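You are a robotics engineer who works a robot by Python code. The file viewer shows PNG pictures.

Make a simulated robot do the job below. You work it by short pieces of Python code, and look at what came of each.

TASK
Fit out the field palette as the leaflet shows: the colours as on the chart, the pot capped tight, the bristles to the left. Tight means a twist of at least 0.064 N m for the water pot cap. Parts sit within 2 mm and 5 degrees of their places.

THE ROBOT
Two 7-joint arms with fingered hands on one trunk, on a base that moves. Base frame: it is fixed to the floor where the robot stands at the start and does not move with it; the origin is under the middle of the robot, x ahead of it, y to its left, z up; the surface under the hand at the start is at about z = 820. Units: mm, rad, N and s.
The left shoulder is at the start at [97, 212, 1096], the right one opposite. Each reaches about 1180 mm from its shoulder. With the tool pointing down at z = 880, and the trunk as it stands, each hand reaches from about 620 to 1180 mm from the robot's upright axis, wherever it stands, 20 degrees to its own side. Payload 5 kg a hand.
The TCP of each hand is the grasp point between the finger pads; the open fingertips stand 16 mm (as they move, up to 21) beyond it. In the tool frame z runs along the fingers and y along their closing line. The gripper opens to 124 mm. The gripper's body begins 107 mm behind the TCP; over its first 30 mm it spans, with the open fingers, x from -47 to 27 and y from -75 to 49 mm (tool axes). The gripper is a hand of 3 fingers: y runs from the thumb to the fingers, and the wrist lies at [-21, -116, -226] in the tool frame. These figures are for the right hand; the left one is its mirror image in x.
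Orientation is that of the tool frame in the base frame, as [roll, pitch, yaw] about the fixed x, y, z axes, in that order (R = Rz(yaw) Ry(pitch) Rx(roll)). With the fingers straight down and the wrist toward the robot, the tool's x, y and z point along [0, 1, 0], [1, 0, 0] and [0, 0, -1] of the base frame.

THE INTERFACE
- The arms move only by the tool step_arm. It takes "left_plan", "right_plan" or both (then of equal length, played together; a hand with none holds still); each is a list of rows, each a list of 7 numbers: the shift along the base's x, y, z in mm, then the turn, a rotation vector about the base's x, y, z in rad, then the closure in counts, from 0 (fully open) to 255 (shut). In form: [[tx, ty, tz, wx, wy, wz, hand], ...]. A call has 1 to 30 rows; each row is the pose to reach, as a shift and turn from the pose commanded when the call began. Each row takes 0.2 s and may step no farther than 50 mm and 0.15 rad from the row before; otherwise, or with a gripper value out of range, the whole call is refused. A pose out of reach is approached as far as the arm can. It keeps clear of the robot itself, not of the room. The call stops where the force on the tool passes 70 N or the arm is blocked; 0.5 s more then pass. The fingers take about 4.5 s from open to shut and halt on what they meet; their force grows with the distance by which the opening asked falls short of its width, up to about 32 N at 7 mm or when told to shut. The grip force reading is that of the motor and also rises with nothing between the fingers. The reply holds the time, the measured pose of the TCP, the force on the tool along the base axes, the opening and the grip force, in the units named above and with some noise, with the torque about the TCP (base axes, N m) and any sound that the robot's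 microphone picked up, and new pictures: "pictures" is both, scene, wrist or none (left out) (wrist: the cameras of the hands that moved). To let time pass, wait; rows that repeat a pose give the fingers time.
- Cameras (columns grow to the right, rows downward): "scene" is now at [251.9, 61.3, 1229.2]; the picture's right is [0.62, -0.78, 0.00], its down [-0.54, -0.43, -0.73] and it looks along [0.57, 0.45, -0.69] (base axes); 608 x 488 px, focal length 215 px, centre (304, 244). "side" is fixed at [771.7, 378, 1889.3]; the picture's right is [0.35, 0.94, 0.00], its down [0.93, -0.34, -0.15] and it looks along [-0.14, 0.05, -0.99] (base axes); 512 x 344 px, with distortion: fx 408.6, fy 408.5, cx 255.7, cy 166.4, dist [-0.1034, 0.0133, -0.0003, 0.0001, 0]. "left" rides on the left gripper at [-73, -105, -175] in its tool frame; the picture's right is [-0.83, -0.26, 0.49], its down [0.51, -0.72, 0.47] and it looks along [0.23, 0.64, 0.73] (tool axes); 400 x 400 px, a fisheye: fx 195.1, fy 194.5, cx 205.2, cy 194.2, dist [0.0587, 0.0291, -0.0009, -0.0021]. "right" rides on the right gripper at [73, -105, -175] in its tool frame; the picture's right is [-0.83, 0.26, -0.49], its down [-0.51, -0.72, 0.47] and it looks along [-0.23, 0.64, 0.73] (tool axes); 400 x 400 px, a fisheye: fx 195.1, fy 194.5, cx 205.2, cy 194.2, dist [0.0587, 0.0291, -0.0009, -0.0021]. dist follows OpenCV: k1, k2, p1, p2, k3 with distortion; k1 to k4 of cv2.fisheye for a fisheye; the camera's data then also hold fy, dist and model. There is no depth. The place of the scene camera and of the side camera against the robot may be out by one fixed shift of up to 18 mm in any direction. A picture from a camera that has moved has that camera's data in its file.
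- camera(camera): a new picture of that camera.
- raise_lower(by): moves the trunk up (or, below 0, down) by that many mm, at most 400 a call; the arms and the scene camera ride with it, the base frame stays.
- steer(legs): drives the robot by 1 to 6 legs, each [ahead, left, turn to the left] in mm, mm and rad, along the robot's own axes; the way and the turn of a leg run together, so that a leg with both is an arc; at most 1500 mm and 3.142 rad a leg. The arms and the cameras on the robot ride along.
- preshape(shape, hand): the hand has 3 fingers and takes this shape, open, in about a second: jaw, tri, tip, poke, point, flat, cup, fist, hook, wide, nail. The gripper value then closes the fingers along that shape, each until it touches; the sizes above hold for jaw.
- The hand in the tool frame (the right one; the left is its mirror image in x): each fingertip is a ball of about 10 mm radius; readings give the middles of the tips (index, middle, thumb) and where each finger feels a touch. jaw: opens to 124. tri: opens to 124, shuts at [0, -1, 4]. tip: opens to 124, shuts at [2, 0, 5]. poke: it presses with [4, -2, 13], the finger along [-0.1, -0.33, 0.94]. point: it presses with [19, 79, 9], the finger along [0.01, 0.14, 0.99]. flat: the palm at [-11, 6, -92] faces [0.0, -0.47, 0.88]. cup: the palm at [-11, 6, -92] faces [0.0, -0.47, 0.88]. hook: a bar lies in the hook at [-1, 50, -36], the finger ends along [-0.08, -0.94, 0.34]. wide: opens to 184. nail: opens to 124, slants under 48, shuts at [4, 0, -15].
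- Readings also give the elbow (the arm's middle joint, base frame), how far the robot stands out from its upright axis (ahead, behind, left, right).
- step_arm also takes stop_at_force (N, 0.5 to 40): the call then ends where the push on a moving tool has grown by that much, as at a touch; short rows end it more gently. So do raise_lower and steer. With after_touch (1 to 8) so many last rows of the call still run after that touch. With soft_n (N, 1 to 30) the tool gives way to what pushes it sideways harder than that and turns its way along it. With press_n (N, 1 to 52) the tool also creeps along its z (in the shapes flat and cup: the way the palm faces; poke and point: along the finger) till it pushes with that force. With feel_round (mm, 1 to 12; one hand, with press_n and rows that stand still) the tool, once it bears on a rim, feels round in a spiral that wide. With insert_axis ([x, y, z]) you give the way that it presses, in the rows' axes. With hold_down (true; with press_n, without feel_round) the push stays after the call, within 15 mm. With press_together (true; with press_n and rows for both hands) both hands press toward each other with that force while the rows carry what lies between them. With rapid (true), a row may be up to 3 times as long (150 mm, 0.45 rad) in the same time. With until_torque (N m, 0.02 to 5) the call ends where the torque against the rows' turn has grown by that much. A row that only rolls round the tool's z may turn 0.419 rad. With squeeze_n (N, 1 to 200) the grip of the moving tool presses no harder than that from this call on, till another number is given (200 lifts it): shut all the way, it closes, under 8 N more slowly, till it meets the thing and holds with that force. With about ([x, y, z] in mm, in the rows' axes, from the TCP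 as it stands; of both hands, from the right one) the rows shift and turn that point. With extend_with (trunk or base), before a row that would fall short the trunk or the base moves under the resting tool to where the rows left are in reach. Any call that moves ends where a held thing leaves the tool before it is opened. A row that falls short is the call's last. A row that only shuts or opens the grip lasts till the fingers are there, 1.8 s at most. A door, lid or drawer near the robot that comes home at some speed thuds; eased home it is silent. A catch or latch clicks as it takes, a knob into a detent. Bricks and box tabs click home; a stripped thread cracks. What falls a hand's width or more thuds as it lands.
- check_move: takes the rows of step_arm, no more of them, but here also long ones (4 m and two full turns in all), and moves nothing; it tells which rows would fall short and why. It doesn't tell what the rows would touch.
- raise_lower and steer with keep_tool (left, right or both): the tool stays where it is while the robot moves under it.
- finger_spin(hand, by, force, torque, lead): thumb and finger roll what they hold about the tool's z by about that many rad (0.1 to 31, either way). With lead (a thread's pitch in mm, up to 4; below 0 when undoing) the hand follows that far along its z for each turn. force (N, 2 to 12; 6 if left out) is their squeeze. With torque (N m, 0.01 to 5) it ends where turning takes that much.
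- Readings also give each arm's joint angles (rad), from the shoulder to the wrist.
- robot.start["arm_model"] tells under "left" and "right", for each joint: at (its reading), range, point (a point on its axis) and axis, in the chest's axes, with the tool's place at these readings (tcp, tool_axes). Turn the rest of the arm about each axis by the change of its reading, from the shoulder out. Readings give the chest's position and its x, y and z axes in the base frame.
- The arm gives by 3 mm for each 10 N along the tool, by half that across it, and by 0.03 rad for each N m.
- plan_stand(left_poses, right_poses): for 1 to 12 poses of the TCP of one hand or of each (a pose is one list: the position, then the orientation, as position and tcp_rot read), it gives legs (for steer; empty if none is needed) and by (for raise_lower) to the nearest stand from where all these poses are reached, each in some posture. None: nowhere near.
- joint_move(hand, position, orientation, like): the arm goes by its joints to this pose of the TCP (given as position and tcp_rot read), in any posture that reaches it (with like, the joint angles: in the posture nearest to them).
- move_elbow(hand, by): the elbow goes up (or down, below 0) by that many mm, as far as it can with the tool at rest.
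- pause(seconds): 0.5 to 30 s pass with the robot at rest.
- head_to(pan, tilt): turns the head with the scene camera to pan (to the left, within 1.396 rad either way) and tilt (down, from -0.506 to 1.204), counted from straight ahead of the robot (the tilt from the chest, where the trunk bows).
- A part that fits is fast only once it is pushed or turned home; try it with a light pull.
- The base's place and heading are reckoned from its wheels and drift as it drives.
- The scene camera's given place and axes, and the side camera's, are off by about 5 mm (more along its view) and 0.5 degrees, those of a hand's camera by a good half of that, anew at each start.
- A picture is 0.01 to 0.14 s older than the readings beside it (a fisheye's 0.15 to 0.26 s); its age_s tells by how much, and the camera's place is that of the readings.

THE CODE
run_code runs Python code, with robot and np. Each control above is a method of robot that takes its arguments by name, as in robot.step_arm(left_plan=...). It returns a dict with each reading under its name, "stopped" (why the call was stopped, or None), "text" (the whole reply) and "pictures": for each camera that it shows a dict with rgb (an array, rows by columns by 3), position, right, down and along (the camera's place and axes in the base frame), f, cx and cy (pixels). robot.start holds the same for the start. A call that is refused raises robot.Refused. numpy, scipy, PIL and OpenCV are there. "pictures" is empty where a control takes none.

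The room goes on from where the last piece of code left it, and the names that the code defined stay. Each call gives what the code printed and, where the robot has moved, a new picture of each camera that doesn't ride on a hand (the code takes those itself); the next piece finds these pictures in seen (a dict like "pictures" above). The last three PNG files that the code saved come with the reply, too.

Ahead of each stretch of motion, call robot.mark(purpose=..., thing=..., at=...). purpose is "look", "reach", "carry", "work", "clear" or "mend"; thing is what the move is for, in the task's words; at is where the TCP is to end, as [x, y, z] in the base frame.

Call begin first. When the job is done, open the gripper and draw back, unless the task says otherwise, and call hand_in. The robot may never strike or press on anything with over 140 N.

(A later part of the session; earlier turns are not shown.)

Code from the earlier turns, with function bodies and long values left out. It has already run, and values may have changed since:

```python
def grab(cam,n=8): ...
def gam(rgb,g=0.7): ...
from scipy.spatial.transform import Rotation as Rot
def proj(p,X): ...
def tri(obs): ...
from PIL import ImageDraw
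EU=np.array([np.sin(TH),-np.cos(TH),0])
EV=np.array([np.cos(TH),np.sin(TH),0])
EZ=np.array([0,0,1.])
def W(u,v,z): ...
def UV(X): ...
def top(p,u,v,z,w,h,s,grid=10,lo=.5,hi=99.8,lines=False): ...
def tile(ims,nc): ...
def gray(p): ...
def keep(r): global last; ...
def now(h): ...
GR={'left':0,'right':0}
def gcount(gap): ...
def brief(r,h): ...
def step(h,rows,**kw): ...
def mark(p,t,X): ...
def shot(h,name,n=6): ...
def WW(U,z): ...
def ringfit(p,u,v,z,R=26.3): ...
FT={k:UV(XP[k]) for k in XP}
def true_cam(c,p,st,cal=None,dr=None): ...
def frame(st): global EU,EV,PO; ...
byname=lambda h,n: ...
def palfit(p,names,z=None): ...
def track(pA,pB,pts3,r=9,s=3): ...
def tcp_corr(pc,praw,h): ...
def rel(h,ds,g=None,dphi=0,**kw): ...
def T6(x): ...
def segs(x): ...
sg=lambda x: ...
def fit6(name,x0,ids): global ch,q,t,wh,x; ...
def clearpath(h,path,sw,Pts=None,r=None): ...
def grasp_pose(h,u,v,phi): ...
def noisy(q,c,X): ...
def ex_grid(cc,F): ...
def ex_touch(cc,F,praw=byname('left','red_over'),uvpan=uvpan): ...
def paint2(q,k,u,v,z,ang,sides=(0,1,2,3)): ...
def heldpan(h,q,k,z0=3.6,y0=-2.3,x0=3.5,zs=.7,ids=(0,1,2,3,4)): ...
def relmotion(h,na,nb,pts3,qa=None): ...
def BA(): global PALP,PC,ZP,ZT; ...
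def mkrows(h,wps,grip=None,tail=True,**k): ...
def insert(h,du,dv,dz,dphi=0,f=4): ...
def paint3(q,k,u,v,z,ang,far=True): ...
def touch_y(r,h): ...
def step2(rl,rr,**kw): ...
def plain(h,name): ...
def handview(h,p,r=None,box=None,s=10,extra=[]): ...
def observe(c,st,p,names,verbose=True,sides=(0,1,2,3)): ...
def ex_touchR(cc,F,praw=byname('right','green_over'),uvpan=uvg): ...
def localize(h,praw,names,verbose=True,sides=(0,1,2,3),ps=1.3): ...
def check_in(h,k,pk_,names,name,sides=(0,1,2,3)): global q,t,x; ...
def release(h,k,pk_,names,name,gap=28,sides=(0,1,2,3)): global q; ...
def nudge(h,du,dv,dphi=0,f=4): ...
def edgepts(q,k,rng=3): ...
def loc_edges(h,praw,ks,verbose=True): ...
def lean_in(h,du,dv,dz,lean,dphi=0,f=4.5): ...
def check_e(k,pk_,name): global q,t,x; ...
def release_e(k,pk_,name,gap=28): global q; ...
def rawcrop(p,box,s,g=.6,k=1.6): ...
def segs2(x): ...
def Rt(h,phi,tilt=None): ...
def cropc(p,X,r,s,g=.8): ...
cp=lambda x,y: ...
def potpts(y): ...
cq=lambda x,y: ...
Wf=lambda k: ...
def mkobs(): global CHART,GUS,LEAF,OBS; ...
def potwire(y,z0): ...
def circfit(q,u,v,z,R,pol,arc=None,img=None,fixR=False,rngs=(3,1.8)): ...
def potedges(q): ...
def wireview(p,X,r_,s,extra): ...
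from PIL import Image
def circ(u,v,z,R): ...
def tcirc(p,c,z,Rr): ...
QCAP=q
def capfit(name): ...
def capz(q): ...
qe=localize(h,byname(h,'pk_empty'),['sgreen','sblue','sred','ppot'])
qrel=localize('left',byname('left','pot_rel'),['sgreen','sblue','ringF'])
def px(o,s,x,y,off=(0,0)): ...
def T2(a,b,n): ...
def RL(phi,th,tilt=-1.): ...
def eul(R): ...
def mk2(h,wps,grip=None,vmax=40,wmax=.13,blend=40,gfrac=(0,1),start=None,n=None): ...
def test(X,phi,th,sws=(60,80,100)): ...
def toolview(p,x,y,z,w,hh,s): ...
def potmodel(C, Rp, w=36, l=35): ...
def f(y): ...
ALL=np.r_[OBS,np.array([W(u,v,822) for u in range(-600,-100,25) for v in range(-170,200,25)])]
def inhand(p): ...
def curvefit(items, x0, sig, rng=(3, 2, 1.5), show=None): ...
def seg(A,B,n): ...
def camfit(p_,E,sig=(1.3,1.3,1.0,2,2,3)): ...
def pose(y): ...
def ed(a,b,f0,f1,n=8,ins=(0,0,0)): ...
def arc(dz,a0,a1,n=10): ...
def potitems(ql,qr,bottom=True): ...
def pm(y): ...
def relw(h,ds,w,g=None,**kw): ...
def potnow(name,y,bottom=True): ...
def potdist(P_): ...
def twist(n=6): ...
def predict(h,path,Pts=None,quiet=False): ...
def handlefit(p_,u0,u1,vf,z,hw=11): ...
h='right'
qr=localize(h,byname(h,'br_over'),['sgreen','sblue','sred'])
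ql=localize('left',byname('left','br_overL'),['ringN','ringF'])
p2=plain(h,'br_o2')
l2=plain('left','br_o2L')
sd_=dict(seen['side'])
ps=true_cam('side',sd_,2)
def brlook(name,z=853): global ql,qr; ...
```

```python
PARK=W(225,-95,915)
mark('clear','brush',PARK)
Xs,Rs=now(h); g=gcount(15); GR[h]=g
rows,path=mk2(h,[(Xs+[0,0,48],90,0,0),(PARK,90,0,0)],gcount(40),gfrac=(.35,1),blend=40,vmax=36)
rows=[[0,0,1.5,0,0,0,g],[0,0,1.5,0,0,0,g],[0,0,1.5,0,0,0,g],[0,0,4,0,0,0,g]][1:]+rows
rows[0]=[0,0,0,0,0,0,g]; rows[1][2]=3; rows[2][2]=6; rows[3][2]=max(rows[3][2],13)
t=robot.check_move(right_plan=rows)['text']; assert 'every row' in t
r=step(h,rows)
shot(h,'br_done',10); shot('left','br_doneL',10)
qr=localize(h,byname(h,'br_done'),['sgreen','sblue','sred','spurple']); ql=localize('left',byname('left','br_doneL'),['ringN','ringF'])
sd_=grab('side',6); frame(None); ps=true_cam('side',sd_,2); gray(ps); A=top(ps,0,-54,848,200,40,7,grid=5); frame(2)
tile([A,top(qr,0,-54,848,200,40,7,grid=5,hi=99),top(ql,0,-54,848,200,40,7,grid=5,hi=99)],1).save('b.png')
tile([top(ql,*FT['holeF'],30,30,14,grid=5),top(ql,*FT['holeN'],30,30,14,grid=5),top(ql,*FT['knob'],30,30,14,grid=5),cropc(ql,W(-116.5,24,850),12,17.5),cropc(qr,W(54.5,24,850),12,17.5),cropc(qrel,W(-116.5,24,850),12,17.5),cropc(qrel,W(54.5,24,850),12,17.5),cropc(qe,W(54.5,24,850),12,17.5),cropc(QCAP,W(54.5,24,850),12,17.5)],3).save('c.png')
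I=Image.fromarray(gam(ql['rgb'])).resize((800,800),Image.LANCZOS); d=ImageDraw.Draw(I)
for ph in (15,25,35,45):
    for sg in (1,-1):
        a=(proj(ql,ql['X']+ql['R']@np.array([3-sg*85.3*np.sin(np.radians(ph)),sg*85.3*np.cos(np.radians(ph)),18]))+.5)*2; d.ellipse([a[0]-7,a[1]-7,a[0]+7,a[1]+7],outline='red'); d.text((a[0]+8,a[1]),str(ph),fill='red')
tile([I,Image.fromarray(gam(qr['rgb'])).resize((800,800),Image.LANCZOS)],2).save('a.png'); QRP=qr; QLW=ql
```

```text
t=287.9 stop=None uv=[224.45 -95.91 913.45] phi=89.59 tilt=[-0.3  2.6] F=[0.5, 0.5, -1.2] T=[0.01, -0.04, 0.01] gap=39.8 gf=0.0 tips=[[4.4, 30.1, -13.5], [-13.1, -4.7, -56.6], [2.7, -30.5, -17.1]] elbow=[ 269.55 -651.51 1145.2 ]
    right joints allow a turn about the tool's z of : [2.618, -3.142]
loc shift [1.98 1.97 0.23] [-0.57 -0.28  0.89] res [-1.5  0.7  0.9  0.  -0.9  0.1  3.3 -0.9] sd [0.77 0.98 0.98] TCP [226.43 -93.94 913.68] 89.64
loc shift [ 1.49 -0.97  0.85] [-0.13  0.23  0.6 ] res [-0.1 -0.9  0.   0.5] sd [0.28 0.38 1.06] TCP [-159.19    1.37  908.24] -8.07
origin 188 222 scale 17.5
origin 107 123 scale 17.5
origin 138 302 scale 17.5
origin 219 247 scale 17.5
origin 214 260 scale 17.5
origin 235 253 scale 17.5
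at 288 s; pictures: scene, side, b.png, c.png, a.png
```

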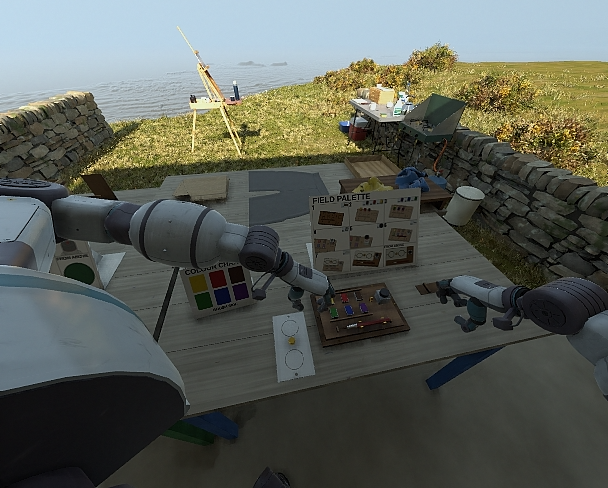

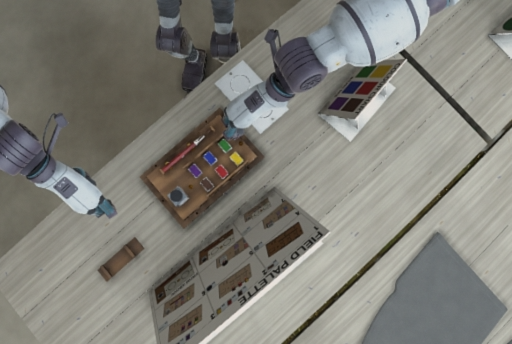

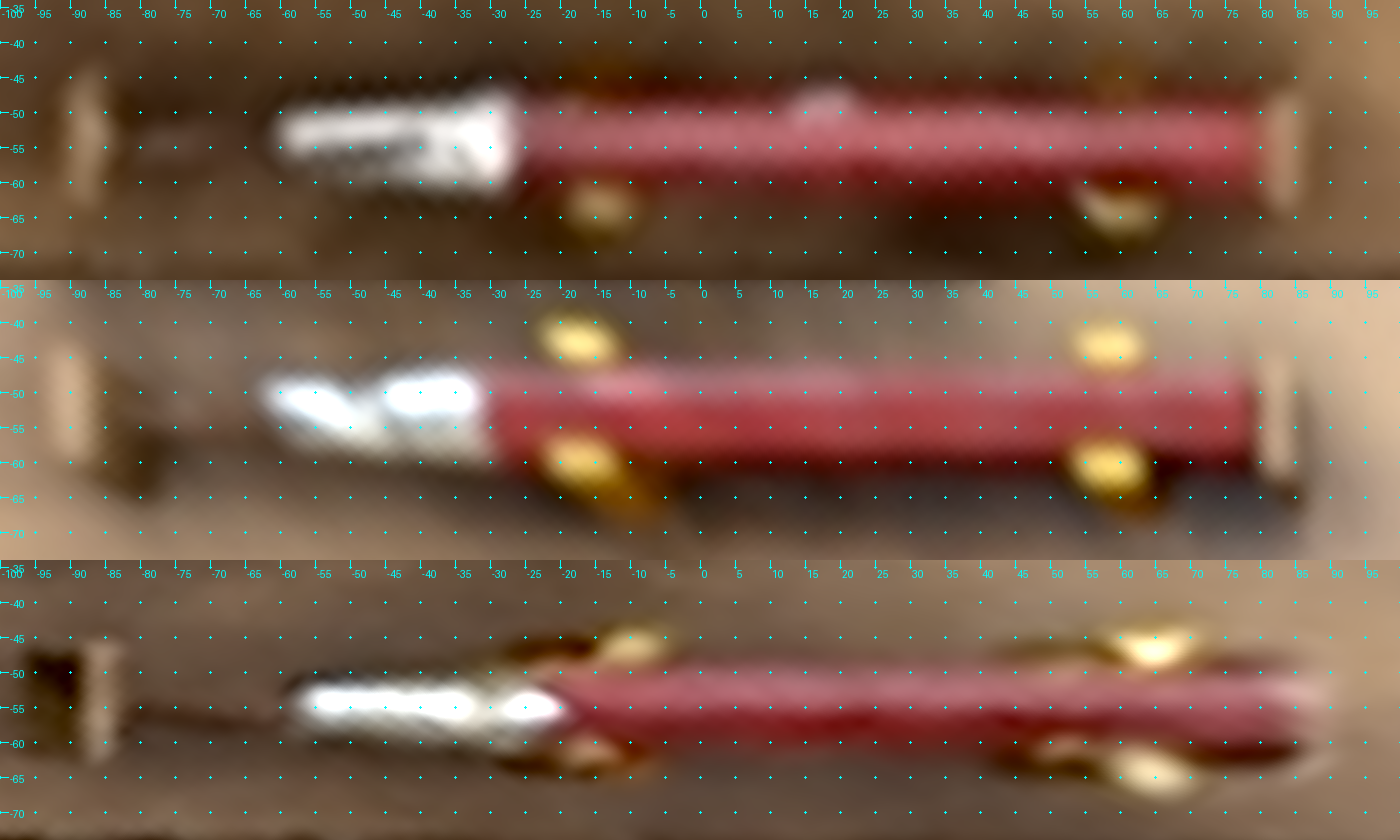

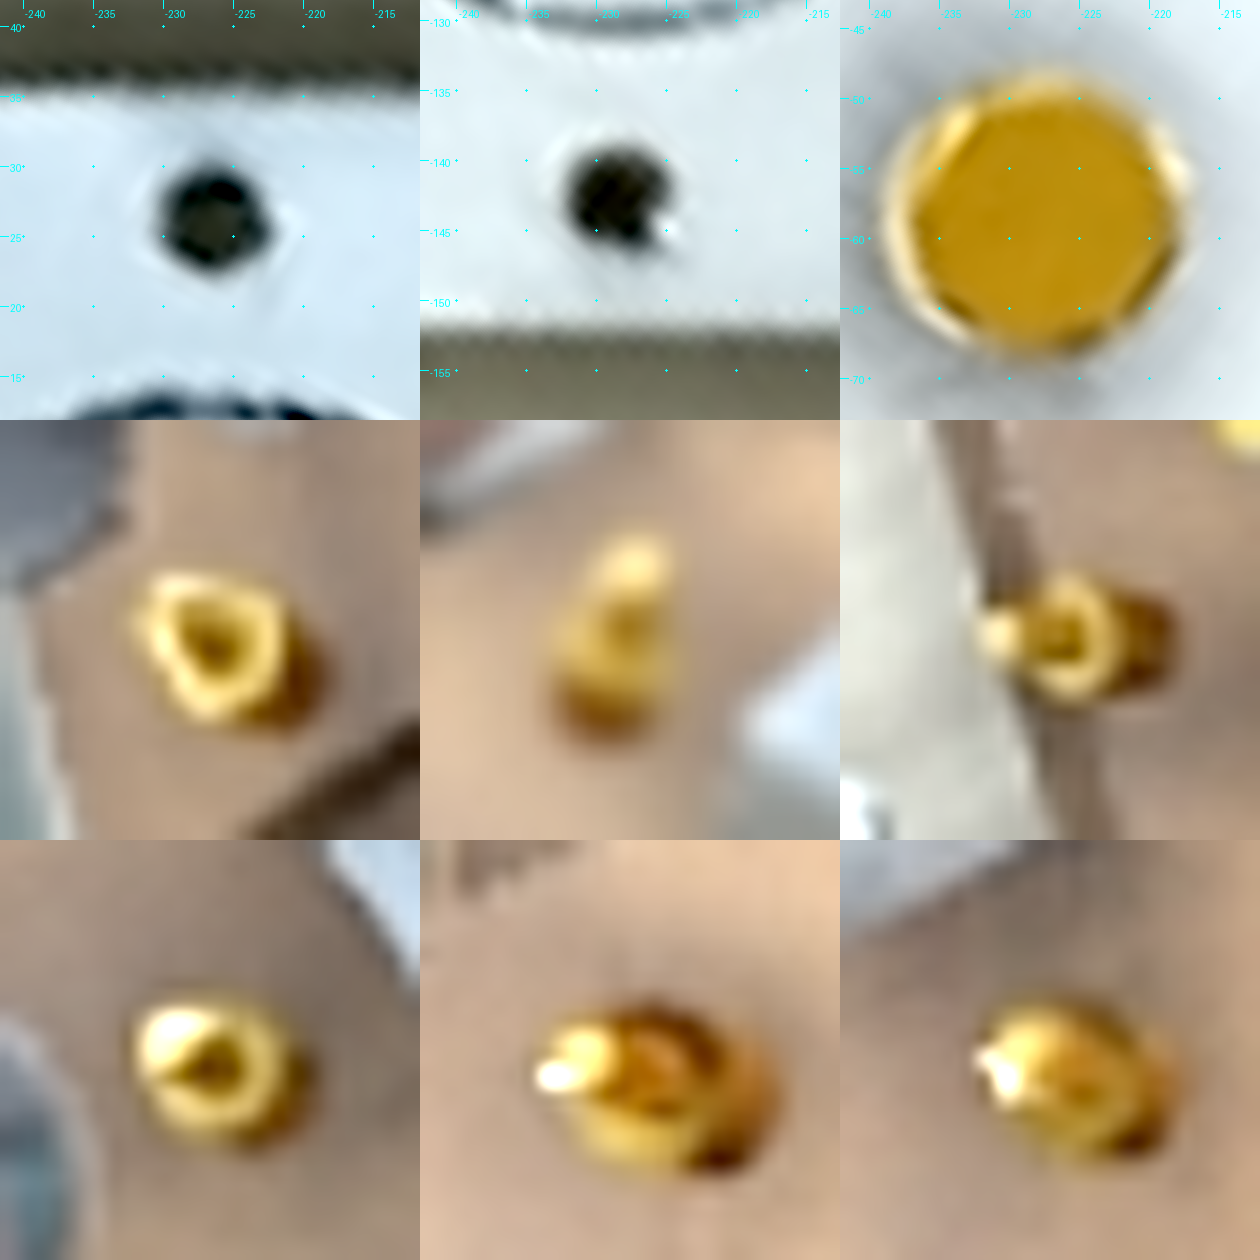

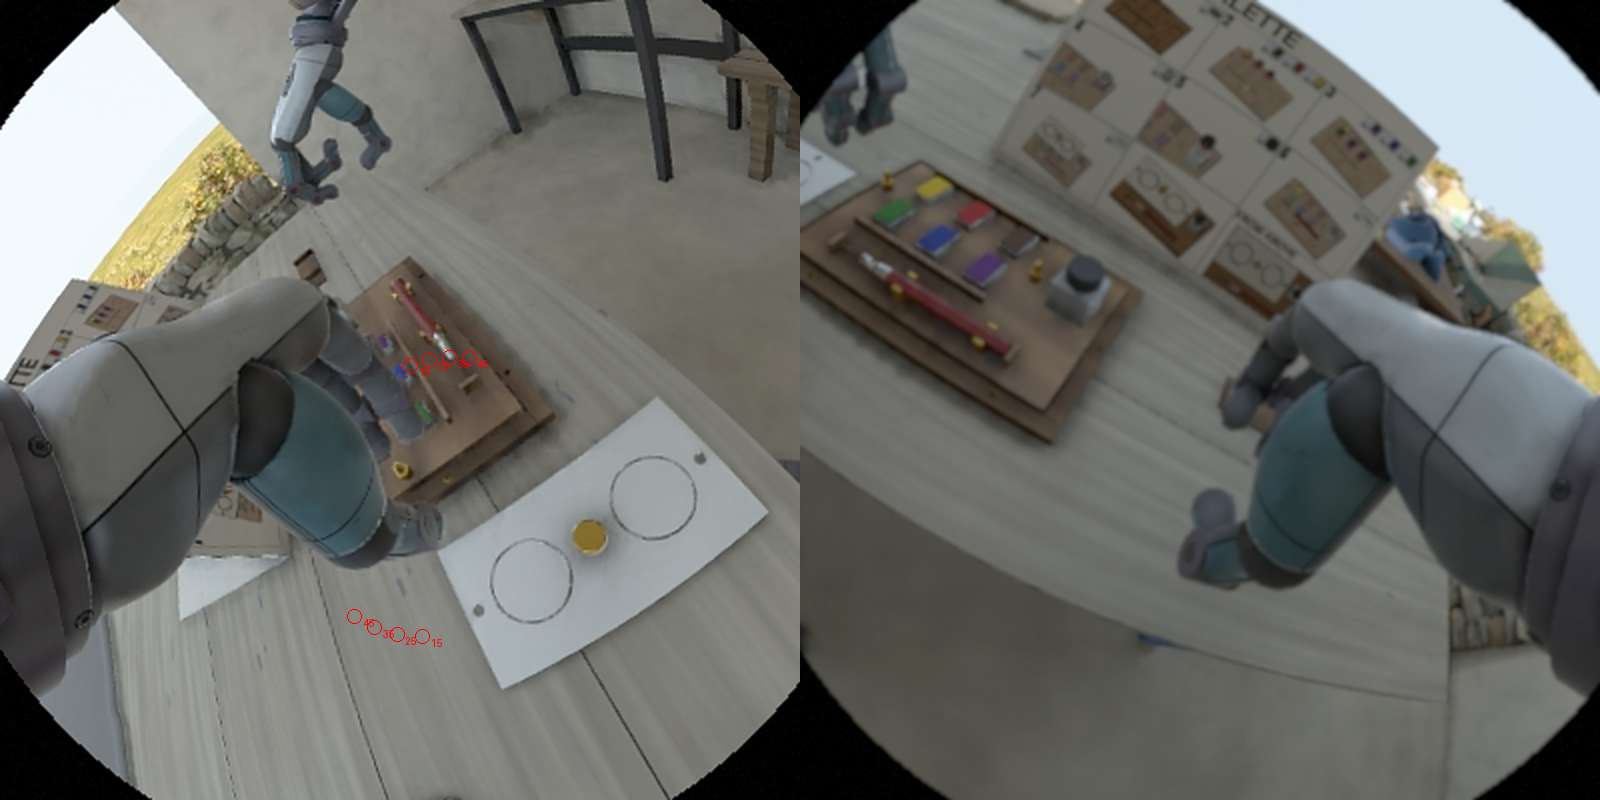

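```python
for n,obs in [('L top',[(QLW,(188,222),178,183),(qrel,(138,302),160,217)]),('L collar',[(QLW,(188,222),215,235),(qrel,(138,302),230,217)]),
   ('R top',[(QRP,(107,123),220,145),(qrel,(219,247),168,203),(qe,(214,260),152,220),(QCAP,(235,253),172,222)]),('R collar',[(QRP,(107,123),198,235),(qrel,(219,247),215,228),(qe,(214,260),228,242),(QCAP,(235,253),226,238)])]:
    X,e=tri([(q_,px(o,17.5,a,b)) for q_,o,a,b in obs]); print(n,UV(X),e)
hF=circfit(QLW,*FT['holeF'][:2],823.3,3.8,1,rngs=(2,1.5)); hN=circfit(QLW,*FT['holeN'][:2],823.3,3.8,1,rngs=(2,1.5)); kn=circfit(QLW,*FT['knob'],10.3,1,img=QLW['rgbf'][...,2]); print(hF,hN,kn)
h='left'; Rg=RL(-50,0,-1); Tk=W(-227.6,-58.2,841.3)-Rg@np.array([3.2,1.7,0])
mark('reach','mixing plate',Tk)
rows,path=mk2(h,[(Tk+[0,0,30],-50,0)],gcount(36))
rows2,path2=mk2(h,[(Tk,-50,0),(Tk+[0,0,50],-50,0),(W(-31,24,892),40.5,0),(W(-31,24,870),40.5,0)],start=path[-1])
predict(h,path+path2,ALL); t=robot.check_move(left_plan=rows)['text']; assert 'every row' in t
r=step(h,rows)
shot(h,'kn_pre',8); p=plain(h,'kn_pre'); q=localize(h,byname(h,'kn_pre'),['ringN'])
print(circfit(p,*FT['knob'],10.3,1,img=p['rgbf'][...,2],arc=range(-90,60,5)),UV(p['X']+p['R']@[3.2,1.7,0]))
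tile([Image.fromarray(gam(p['rgb'])).resize((800,800),Image.LANCZOS),handview(h,p,s=8,extra=[(circ(-227.6,-58.2,841.5,10.3),'red'),(circ(-227.6,-58.2,823.3,10.3),'lime')])],2).save('a.png')
```

```text
L top [-116.64   23.09  858.12] [array([-0.5,  0.2]), array([0.2, 0.4])]
L collar [-116.71   24.47  848.56] [array([ 0.1, -0.1]), array([-0.1, -0.1])]
R top [ 53.33  24.24 858.41] [array([ 0.2, -0.1]), array([-0.1, -0.4]), array([0.5, 0.2]), array([ 0.4, -0.1])]
R collar [ 53.62  23.93 847.54] [array([ 0.3, -0.4]), array([ 0.4, -0.2]), array([0.4, 0.2]), array([0.3, 0.2])]
(array([-226.42,   26.09,    3.76]), 0.12314081103330166) (array([-228.32, -142.78,    3.66]), 0.1272820125649674) (array([-227.34,  -59.19,    9.37]), 0.24140771778798076)
[[100 101 102 104 104 104 104 104 104 104 104 104 102 101  99  96  94  90  85  80  76  70  66  64  64  64]
 [ 15  16  17  17  18  19  19  19  19  20  19  17  16  16  16  15  15  15  15  16  17  19  22  25  26  26]
 [  4   4   4   4   4   4   4   4   4   4   4   4   4   4   4   4   4   4   4   4   4   4   4   4   4   4]
 [143 140 137 133 129 124 122 121 121 114 119 136 135 135 134 133 131 128 126 123 102  81  58  49  49  49]]
swivel 100.0 64.0 min margin 15.0 joint 4.0 at 17 of 26 min clr 49.0 at 24 [ 0.78  0.89 -0.86  2.25  0.35 -1.41  1.06]
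t=290.1 stop=None uv=[-231.36  -60.22  871.87] phi=-50.26 tilt=[ 11.78 -12.81] F=[-0.2, 0.6, 0.3] T=[0.01, 0.0, 0.03] gap=36.9 gf=0.0 tips=[[-8.9, 27.7, 4.9], [16.1, 28.5, 4.8], [-0.1, -29.0, 2.3]] elbow=[-708.54  111.49 1237.  ]
    left joints allow a turn about the tool's z of : [3.316, -0.698]
loc shift [ 1.43 -1.06  0.9 ] [-0.11  0.09  0.06] res [-0.2 -0.2] sd [0.39 1.13 1.6 ] TCP [-229.93  -61.28  872.77] -50.26
(array([-228.33,  -58.32,    8.94]), 0.07478564367171536) [-227.95  -60.06  872.22]
at 290 s; pictures: scene, side, a.png
```

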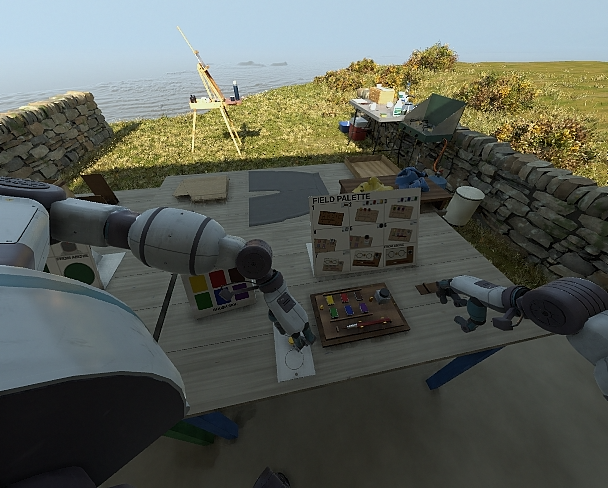

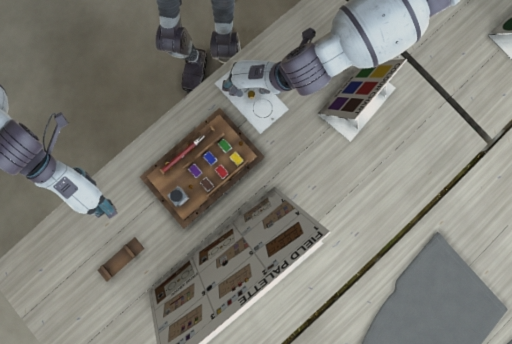

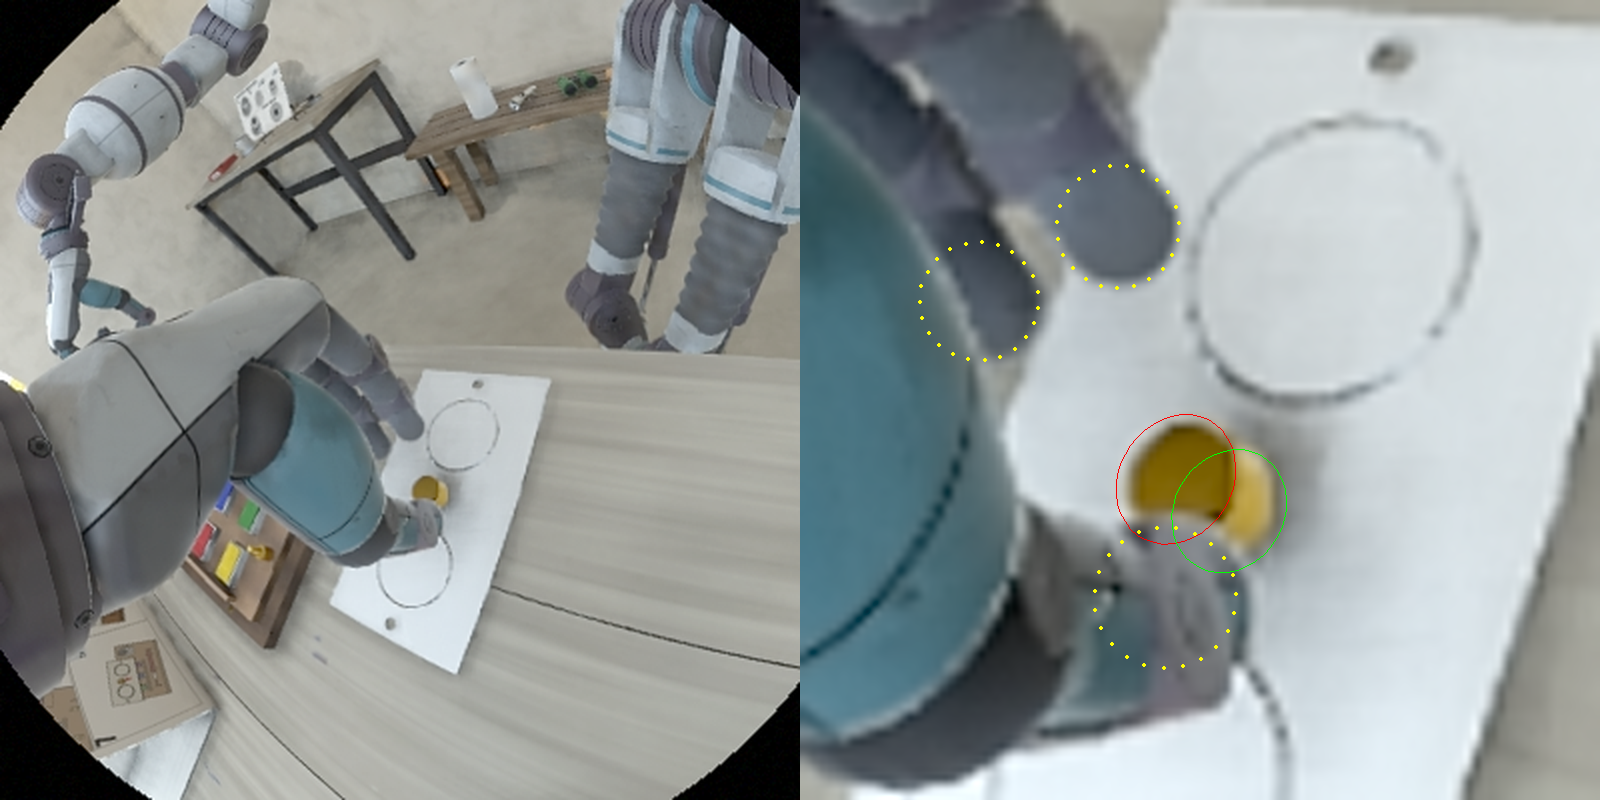

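```python
Tk=W(-228.3,-58.5,841.4)-Rg@np.array([3.3,2.0,0])
rows,path=mk2(h,[(Tk+[0,0,16],-50,0),(Tk,-50,0)],gcount(27),vmax=14,blend=12,start=p['st'])
r=step(h,rows,stop_at_force=2.5)
shot(h,'kn_low',6); p=plain(h,'kn_low'); kn=circfit(p,-228.3,-58.3,841.5,9,1,img=p['rgbf'][...,2],arc=range(-90,40,5),fixR=True)[0]; d=kn[:2]-UV(p['X']+p['R']@[3.3,2.0,0])[:2]; print(kn,d,UV(p['X']))
dz=0.8 if (r.get('left_touch') or r['stopped']) else 0
assert np.abs(d).max()<4
d=d*.8 if np.linalg.norm(d)>1 else d*0
r=rel(h,[(d[0],d[1],dz)],g=255,squeeze_n=10)
shot(h,'kn_grip',6); p=plain(h,'kn_grip')
handview(h,p,s=8,extra=[(circ(*kn[:2],841.5,9),'red')]).save('a.png')
```

```text
t=292.1 stop=None uv=[-231.74  -58.72  841.97] phi=-49.82 tilt=[ 14.5  -12.29] F=[0.1, -0.5, -0.2] T=[0.01, 0.02, 0.02] gap=28.7 gf=0.1 tips=[[-7.4, 22.7, 4.8], [16.2, 23.0, 4.3], [0.3, -23.8, 3.4]] elbow=[-701.2   108.56 1222.1 ]
    left joints allow a turn about the tool's z of : [3.491, -1.047]
[-227.8   -55.32    9.  ] [0.2  2.95] [-231.81  -58.87  841.44]
t=292.8 stop=None uv=[-230.69  -56.57  841.4 ] phi=-49.76 tilt=[ 12.64 -13.69] F=[-0.1, 1.1, 0.8] T=[0.02, 0.02, 0.0] gap=18.5 gf=0.1 tips=[[-8.4, 16.7, 4.6], [16.1, 16.5, 4.9], [-0.4, -20.1, 3.0]] elbow=[-701.2   108.56 1222.1 ]
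    left joints allow a turn about the tool's z of : [3.491, -1.047]
at 293 s; pictures: scene, side, a.png
```

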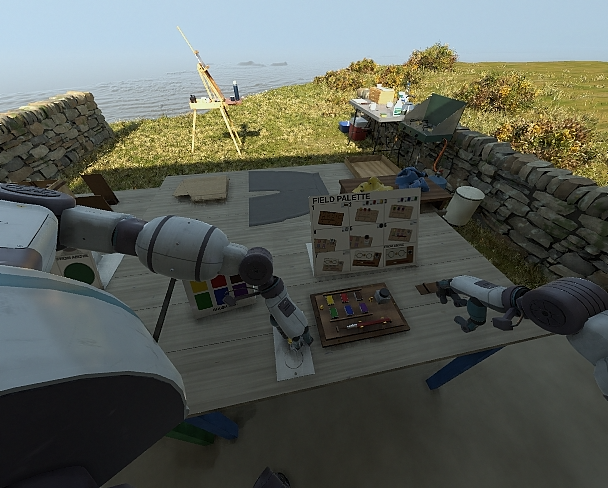

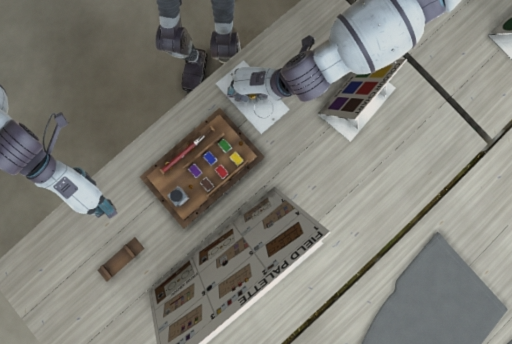

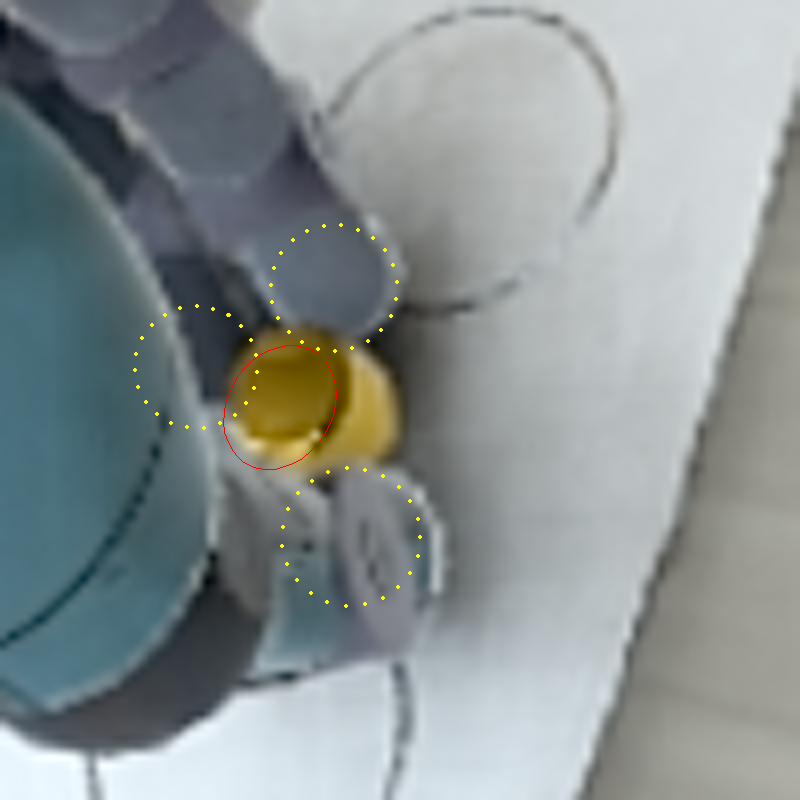

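```python
r=keep(robot.pause(seconds=.5)); brief(r,h)
shot(h,'kn_grip2',8); p=plain(h,'kn_grip2')
hF=circfit(p,-226.4,26.5,823.3,3.8,1,rngs=(3,2,1.5)); hN=circfit(p,-228.3,-142.5,823.3,3.8,1,rngs=(3,2,1.5)); print(hF,hN)
print(ringfit(p,*FT['ringN']))
tile([handview(h,p,s=7),top(p,-227,-58,823.3,130,220,3.2)],2).save('a.png')
tile([top(p,*FT['holeF'][:2],823.3,40,40,12,grid=5),top(p,*FT['holeN'][:2],823.3,40,40,12,grid=5)],2).save('b.png'); PKG=p
```

```text
t=293.3 stop=None uv=[-230.69  -56.3   841.41] phi=-49.76 tilt=[ 12.77 -13.36] F=[-0.3, 1.0, 0.1] T=[-0.02, -0.01, 0.01] gap=13.4 gf=5.5 tips=[[-8.7, 17.6, 5.0], [16.0, 11.6, 4.6], [0.1, -19.3, 2.8]] elbow=[-701.2   108.56 1222.1 ]
    left_mean force : [0.25, 0.1, -0.06]
    left_touch : [None, [7.5, 7.5, 4.4], [1.7, -8.9, 4.6]]
    right_mean force : [0.19, 0.08, 0.17]
(array([-228.53,   28.31,    3.74]), 0.05304734875027961) (array([-230.4 , -141.5 ,    3.83]), 0.11820023316981532)
(array([-229.56, -102.38,   26.06]), 0.22776605791034754)
at 293 s; pictures: scene, side, a.png, b.png
```

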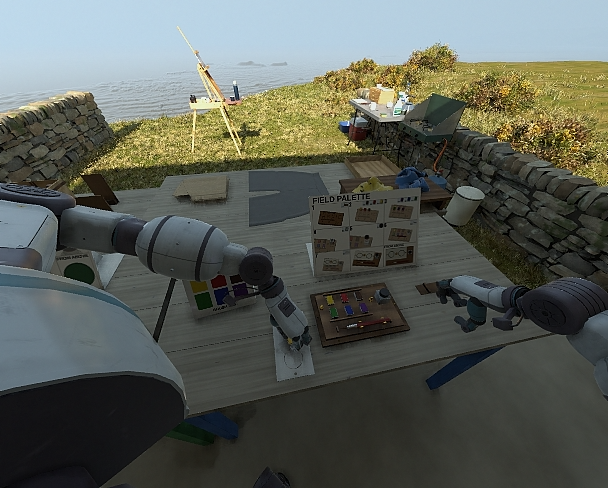

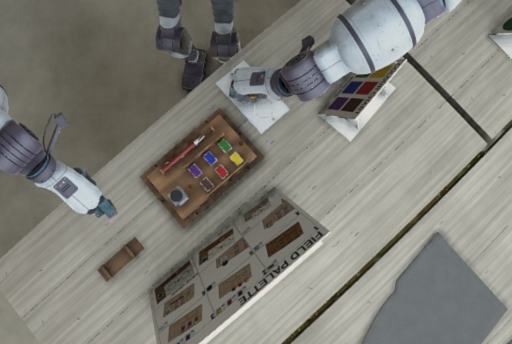

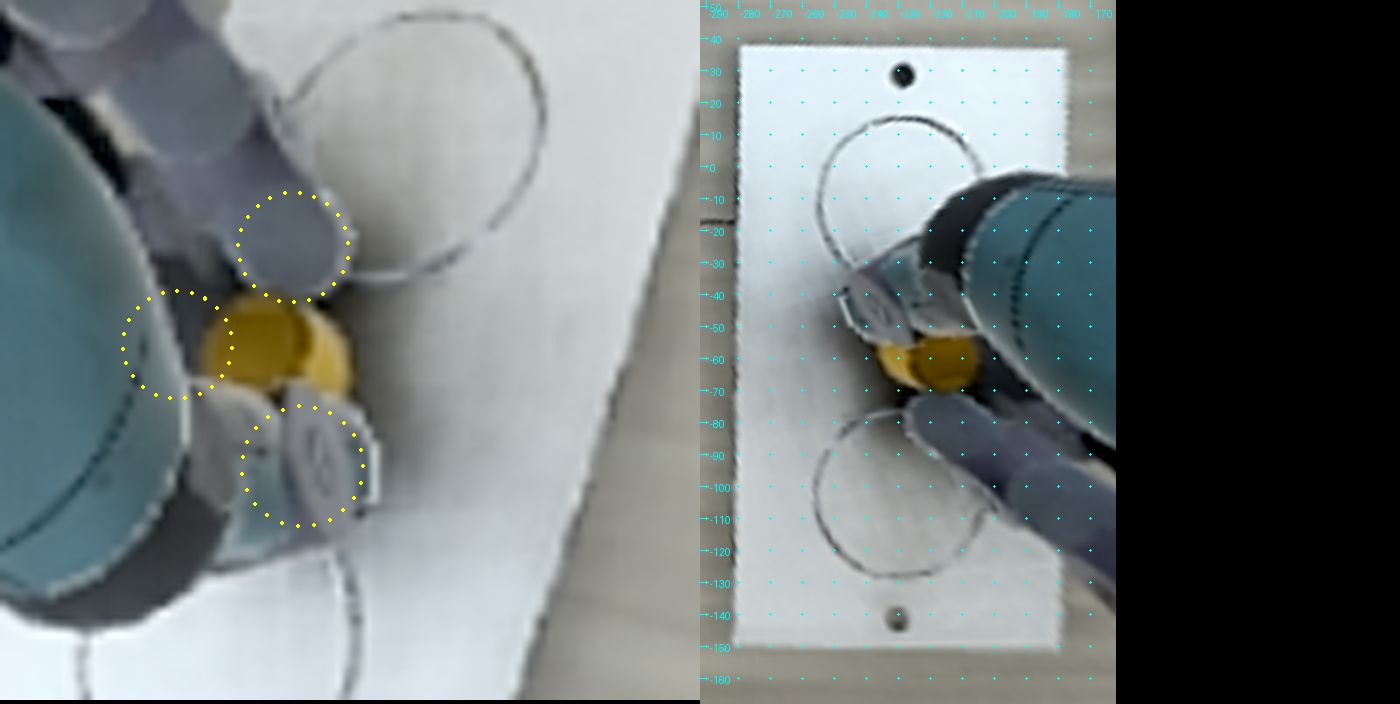

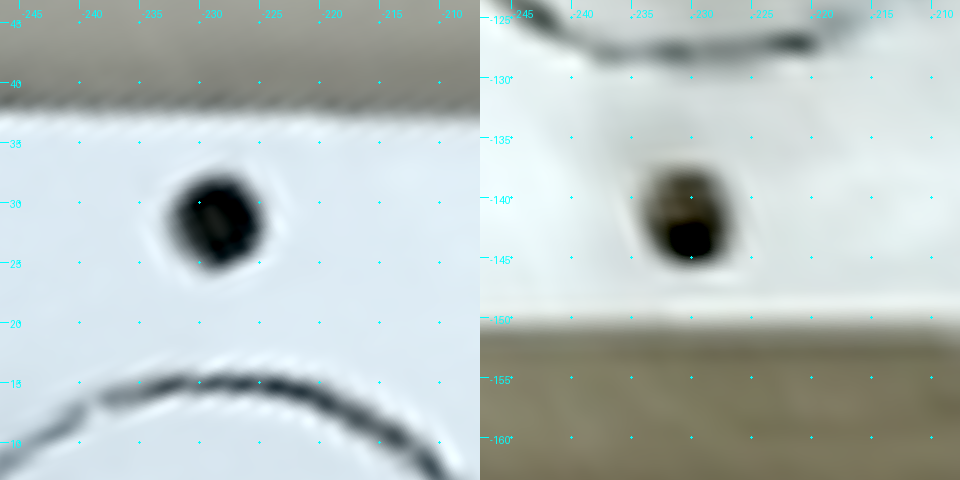

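```python
r=rel(h,[(0,0,0)]*3,g=255,squeeze_n=12)
shot(h,'kn_grip3',8); p=plain(h,'kn_grip3')
hF=circfit(p,-228.5,28.3,823.3,3.8,1,rngs=(3,2,1.5)); hN=circfit(p,-230.4,-141.5,823.3,3.8,1,rngs=(3,2,1.5)); print(hF,hN)
tile([handview(h,p,s=7),top(p,-227,-58,823.3,130,220,3.2)],2).save('a.png')
```

```text
t=294.1 stop=None uv=[-230.84  -56.7   841.43] phi=-49.74 tilt=[ 12.72 -13.83] F=[-0.6, -1.1, 0.2] T=[0.0, 0.03, -0.02] gap=10.6 gf=8.2 tips=[[-7.4, 17.2, 5.1], [16.4, 11.0, 4.3], [0.0, -15.2, 3.0]] elbow=[-701.2   108.56 1222.1 ]
    left_mean force : [-0.14, 0.17, 0.1]
    left_touch : [[-5.1, 10.2, 4.9], [9.8, 7.1, 3.0], [1.0, -8.2, 4.1]]
    right_mean force : [0.15, -0.02, 0.13]
    left joints allow a turn about the tool's z of : [3.491, -1.047]
(array([-227.3 ,   26.73,    3.71]), 0.06302869757661433) (array([-231.24, -142.82,    3.76]), 0.30031272117046726)
at 294 s; pictures: scene, side, a.png
```

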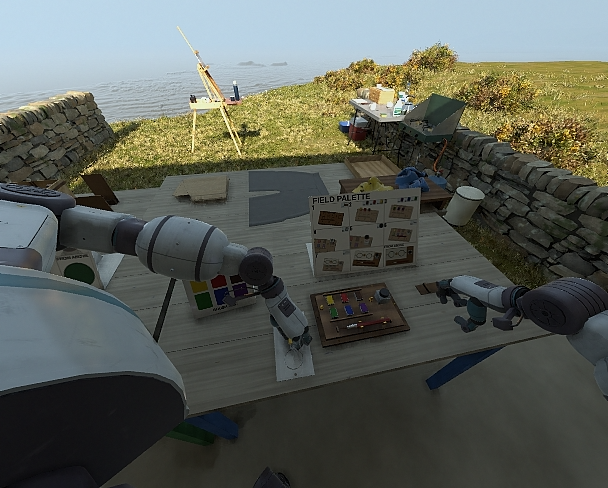

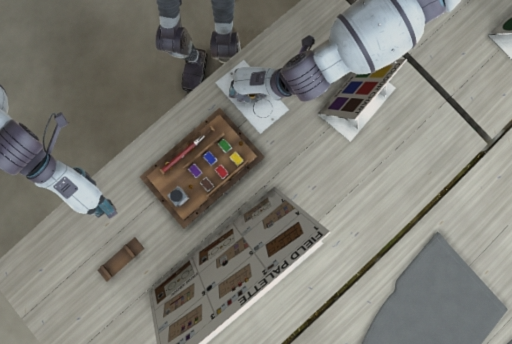

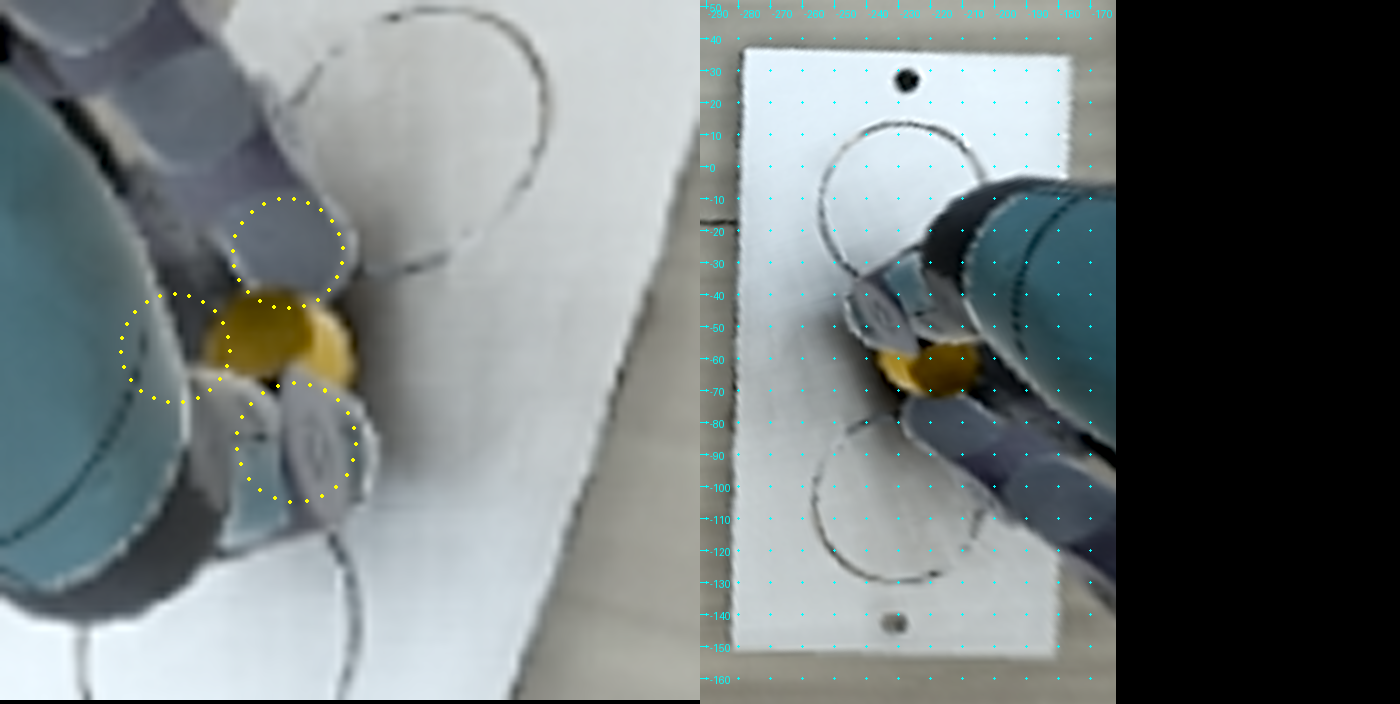

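```python
PKG=p
HT=np.array([p['R'].T@(W(*hh[0][:2],823.3)-p['X']) for hh in (hF,hN)]); print(HT)
ex_=(HT[1]-HT[0]); ex_/=np.linalg.norm(ex_); ez_=p['R'].T@EZ; RPT=np.stack([ex_,np.cross(ez_,ex_),ez_],1); CPT=HT.mean(0)
def plpose(q_,y): return q_['X']+q_['R']@(CPT+RPT@y[:3]),q_['R']@RPT@Rot.from_rotvec(np.radians(y[3:6])).as_matrix()
def plitems(q_,cams,edges=None,holes=(0,1)):
    it=[]
    def mk(fnp):
        def fn(y):
            C,R=plpose(q_,y); P_,c_=fnp(y); return C+P_@R.T,C+R@np.array(c_,float)
        return fn
    t=np.linspace(0,6.2,14)
    for cam,edges,holes in cams:
        for k in holes: sg=(-1,1)[k]; it.append((cam,mk(lambda y,sg=sg:(np.c_[sg*85+3.75*np.cos(t),3.75*np.sin(t),0*t],(sg*85,0,0))),1))
        for a,b,n in edges: it.append((cam,mk(lambda y,a=a,b=b,n=n:(np.linspace(a,b,n)*[y[6]/2,y[7]/2,-3],(0,0,0))),-1))
    return it
EL=[((-1,-.9,0),(-1,.9,0),14),((1,-.9,0),(1,.7,0),14),((-.9,-1,1),(.9,-1,1),24),((-.95,1,0),(-.65,1,0),6)]
def plwire(q_,y):
    C,R=plpose(q_,y); t=np.linspace(0,6.28,20)
    return [([C+R@np.array([a*y[6]/2,b*y[7]/2,0]) for a,b in [(1,1),(-1,1),(-1,-1),(1,-1)]],'red')]+[([C+R@np.array([sg*85+3.75*np.cos(a),3.75*np.sin(a),0]) for a in t],'red') for sg in (1,-1)]
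yp0=curvefit(plitems(p,[(p,EL,(0,1))]),np.r_[np.zeros(6),188,103],np.array([2,2,.05,.02,.02,2,2,2]))
mark('carry','mixing plate',W(-31,24,870))
r=rel(h,[(0,0,2),(0,0,7),(0,0,13),(0,0,17),(0,0,17.5)])
shot(h,'pl_lift',8); p=plain(h,'pl_lift'); p['X'],p['R']=p['st']
yp=curvefit(plitems(p,[(p,EL,(0,1))]),yp0,np.array([3,3,3,3,3,3,.05,.05]),rng=(4,2.5,1.5))
wireview(p,p['X'],125,4,plwire(p,yp)).save('a.png')
```

```text
[[ 56.68 -61.53  17.56]
 [-55.91  65.29  19.85]]
res [(14, 0.02), (14, 0.09), (14, 0.05), (14, -0.06), (24, 0.05), (6, -0.23)]
x [  0.19   0.31  -0.     0.     0.     0.02 187.85 100.49] 
sd [0.12 0.16 0.05 0.02 0.02 0.1  0.28 0.36]
t=295.4 stop=None uv=[-230.18  -55.97  858.18] phi=-49.73 tilt=[ 11.71 -12.8 ] F=[-0.4, 0.2, -0.9] T=[-0.01, -0.01, 0.02] gap=11.6 gf=12.5 tips=[[-8.3, 16.1, 4.5], [15.1, 10.8, 3.8], [0.0, -15.2, 3.0]] elbow=[-703.77  109.69 1234.8 ]
    left_touch : [[-4.7, 10.3, 4.9], [8.0, 6.6, 3.9], [-0.6, -8.4, 2.6]]
    left joints allow a turn about the tool's z of : [3.316, -0.873]
res [(14, 0.09), (14, 0.45), (14, 0.01), (14, -0.11), (24, -0.02), (6, -0.14)]
x [  0.1   -0.25   0.28  -0.99   0.98  -1.71 187.86 100.49] 
sd [0.29 0.25 0.31 0.41 0.43 0.24 0.05 0.05]
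at 295 s; pictures: scene, side, a.png
```

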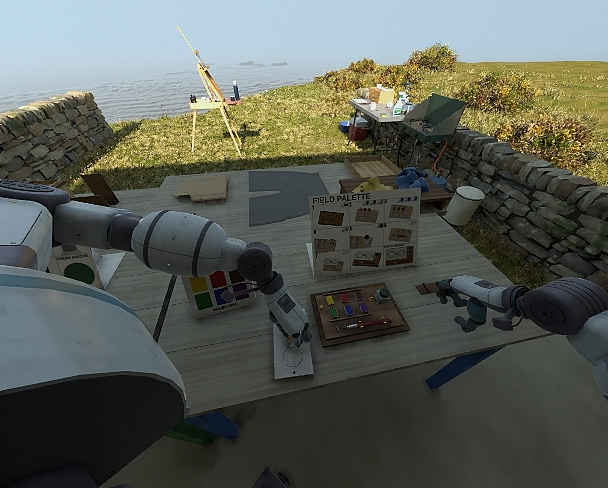

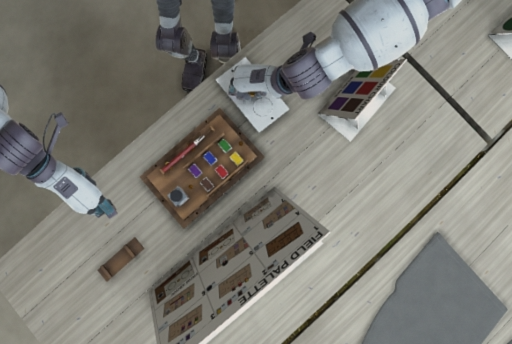

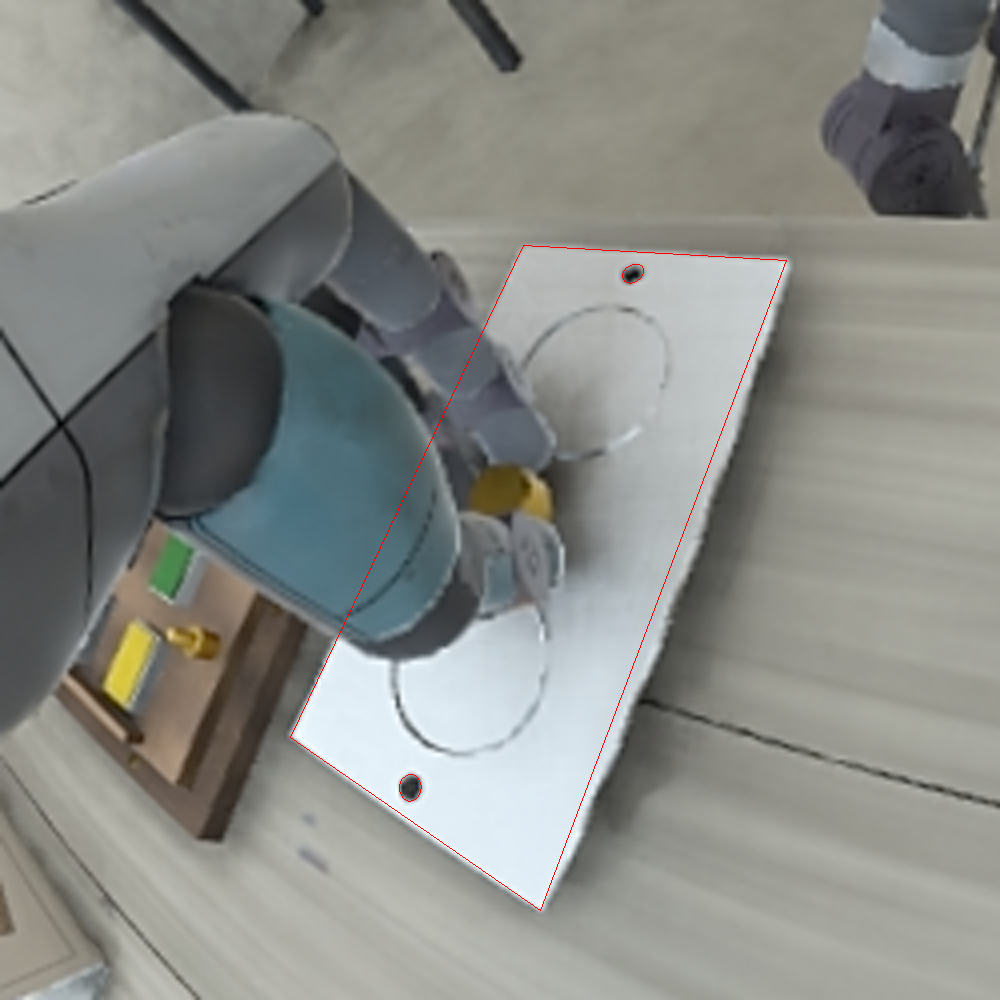

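```python
def tool_for(y,Cw,Rw=None):
    Rw=np.stack([EU,EV,EZ],1) if Rw is None else Rw
    R=Rw@(RPT@Rot.from_rotvec(np.radians(y[3:6])).as_matrix()).T; return Cw-R@(CPT+RPT@y[:3]),R
Tf,Rf=tool_for(yp,W(-31.3,24.0,868.5)); ef=eul(Rf); print(UV(Tf),ef)
Xs,Rs=p['st']
rows,path=mk2(h,[(Xs+[0,0,38],-44,0),(Tf-32*EU-10*EV+[0,0,9],ef[0]-5,ef[1],ef[2]),(Tf+[0,0,5],*ef),(Tf,*ef)],vmax=32,wmax=.115,blend=30,start=p['st'])
cs=[]
for X,R in path:
    C,Rp=plpose({'X':X,'R':R},yp); K=UV(np.array([C+Rp@np.array([a*94,b*51,-3]) for a in (1,-1) for b in (1,-1)])); cs.append([K[:,0].max(),K[:,1].max(),K[:,2].min()])
print(np.array(cs).T.round()); predict(h,path,ALL,True); assert np.max(cs,0)[0]<70
t=robot.check_move(left_plan=rows)['text']; assert 'every row' in t
r=step(h,rows)
shot(h,'pl_over',8); p=plain(h,'pl_over'); shot('right','pl_overR',8); pr=plain('right','pl_overR')
Image.fromarray(gam(p['rgb'])).resize((1000,1000),Image.LANCZOS).save('a.png')
cropc(pr,W(-10,10,855),65,7).save('b.png')
```

```text
[-33.07  22.1  886.83] [43.31  0.12 -2.46]
[[-176. -176. -155. -132. -111.  -90.  -71.  -52.  -36.  -20.   -6.    7.   18.   28.   42.   58.   62.   63.]
 [  38.   38.   48.   57.   65.   71.   76.   80.   82.   84.   83.   82.   80.   76.   74.   75.   75.   75.]
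 [ 843.  864.  873.  873.  873.  873.  873.  874.  874.  874.  874.  874.  874.  874.  873.  869.  866.  865.]]
swivel 105.0 58.5 min margin 10.0 joint 4.0 at 9 of 18 min clr 51.0 at 17 [ 0.71  0.83 -0.76  2.29  0.3  -1.49  1.04]
t=299.4 stop=None uv=[-33.05  23.02 886.83] phi=43.16 tilt=[32.69 27.2 ] F=[0.2, 0.9, -1.2] T=[-0.02, -0.03, -0.03] gap=10.4 gf=12.3 tips=[[-8.3, 16.1, 4.5], [15.1, 10.8, 3.8], [-1.4, -15.7, 2.8]] elbow=[-557.97   93.79 1052.  ]
    left_touch : [[-5.9, 9.8, 4.6], [7.9, 7.2, 3.4], [0.1, -8.3, 4.2]]
    left joints allow a turn about the tool's z of : [4.363, -0.698]
origin 19 53 scale 7
at 299 s; pictures: scene, side, a.png, b.png
```

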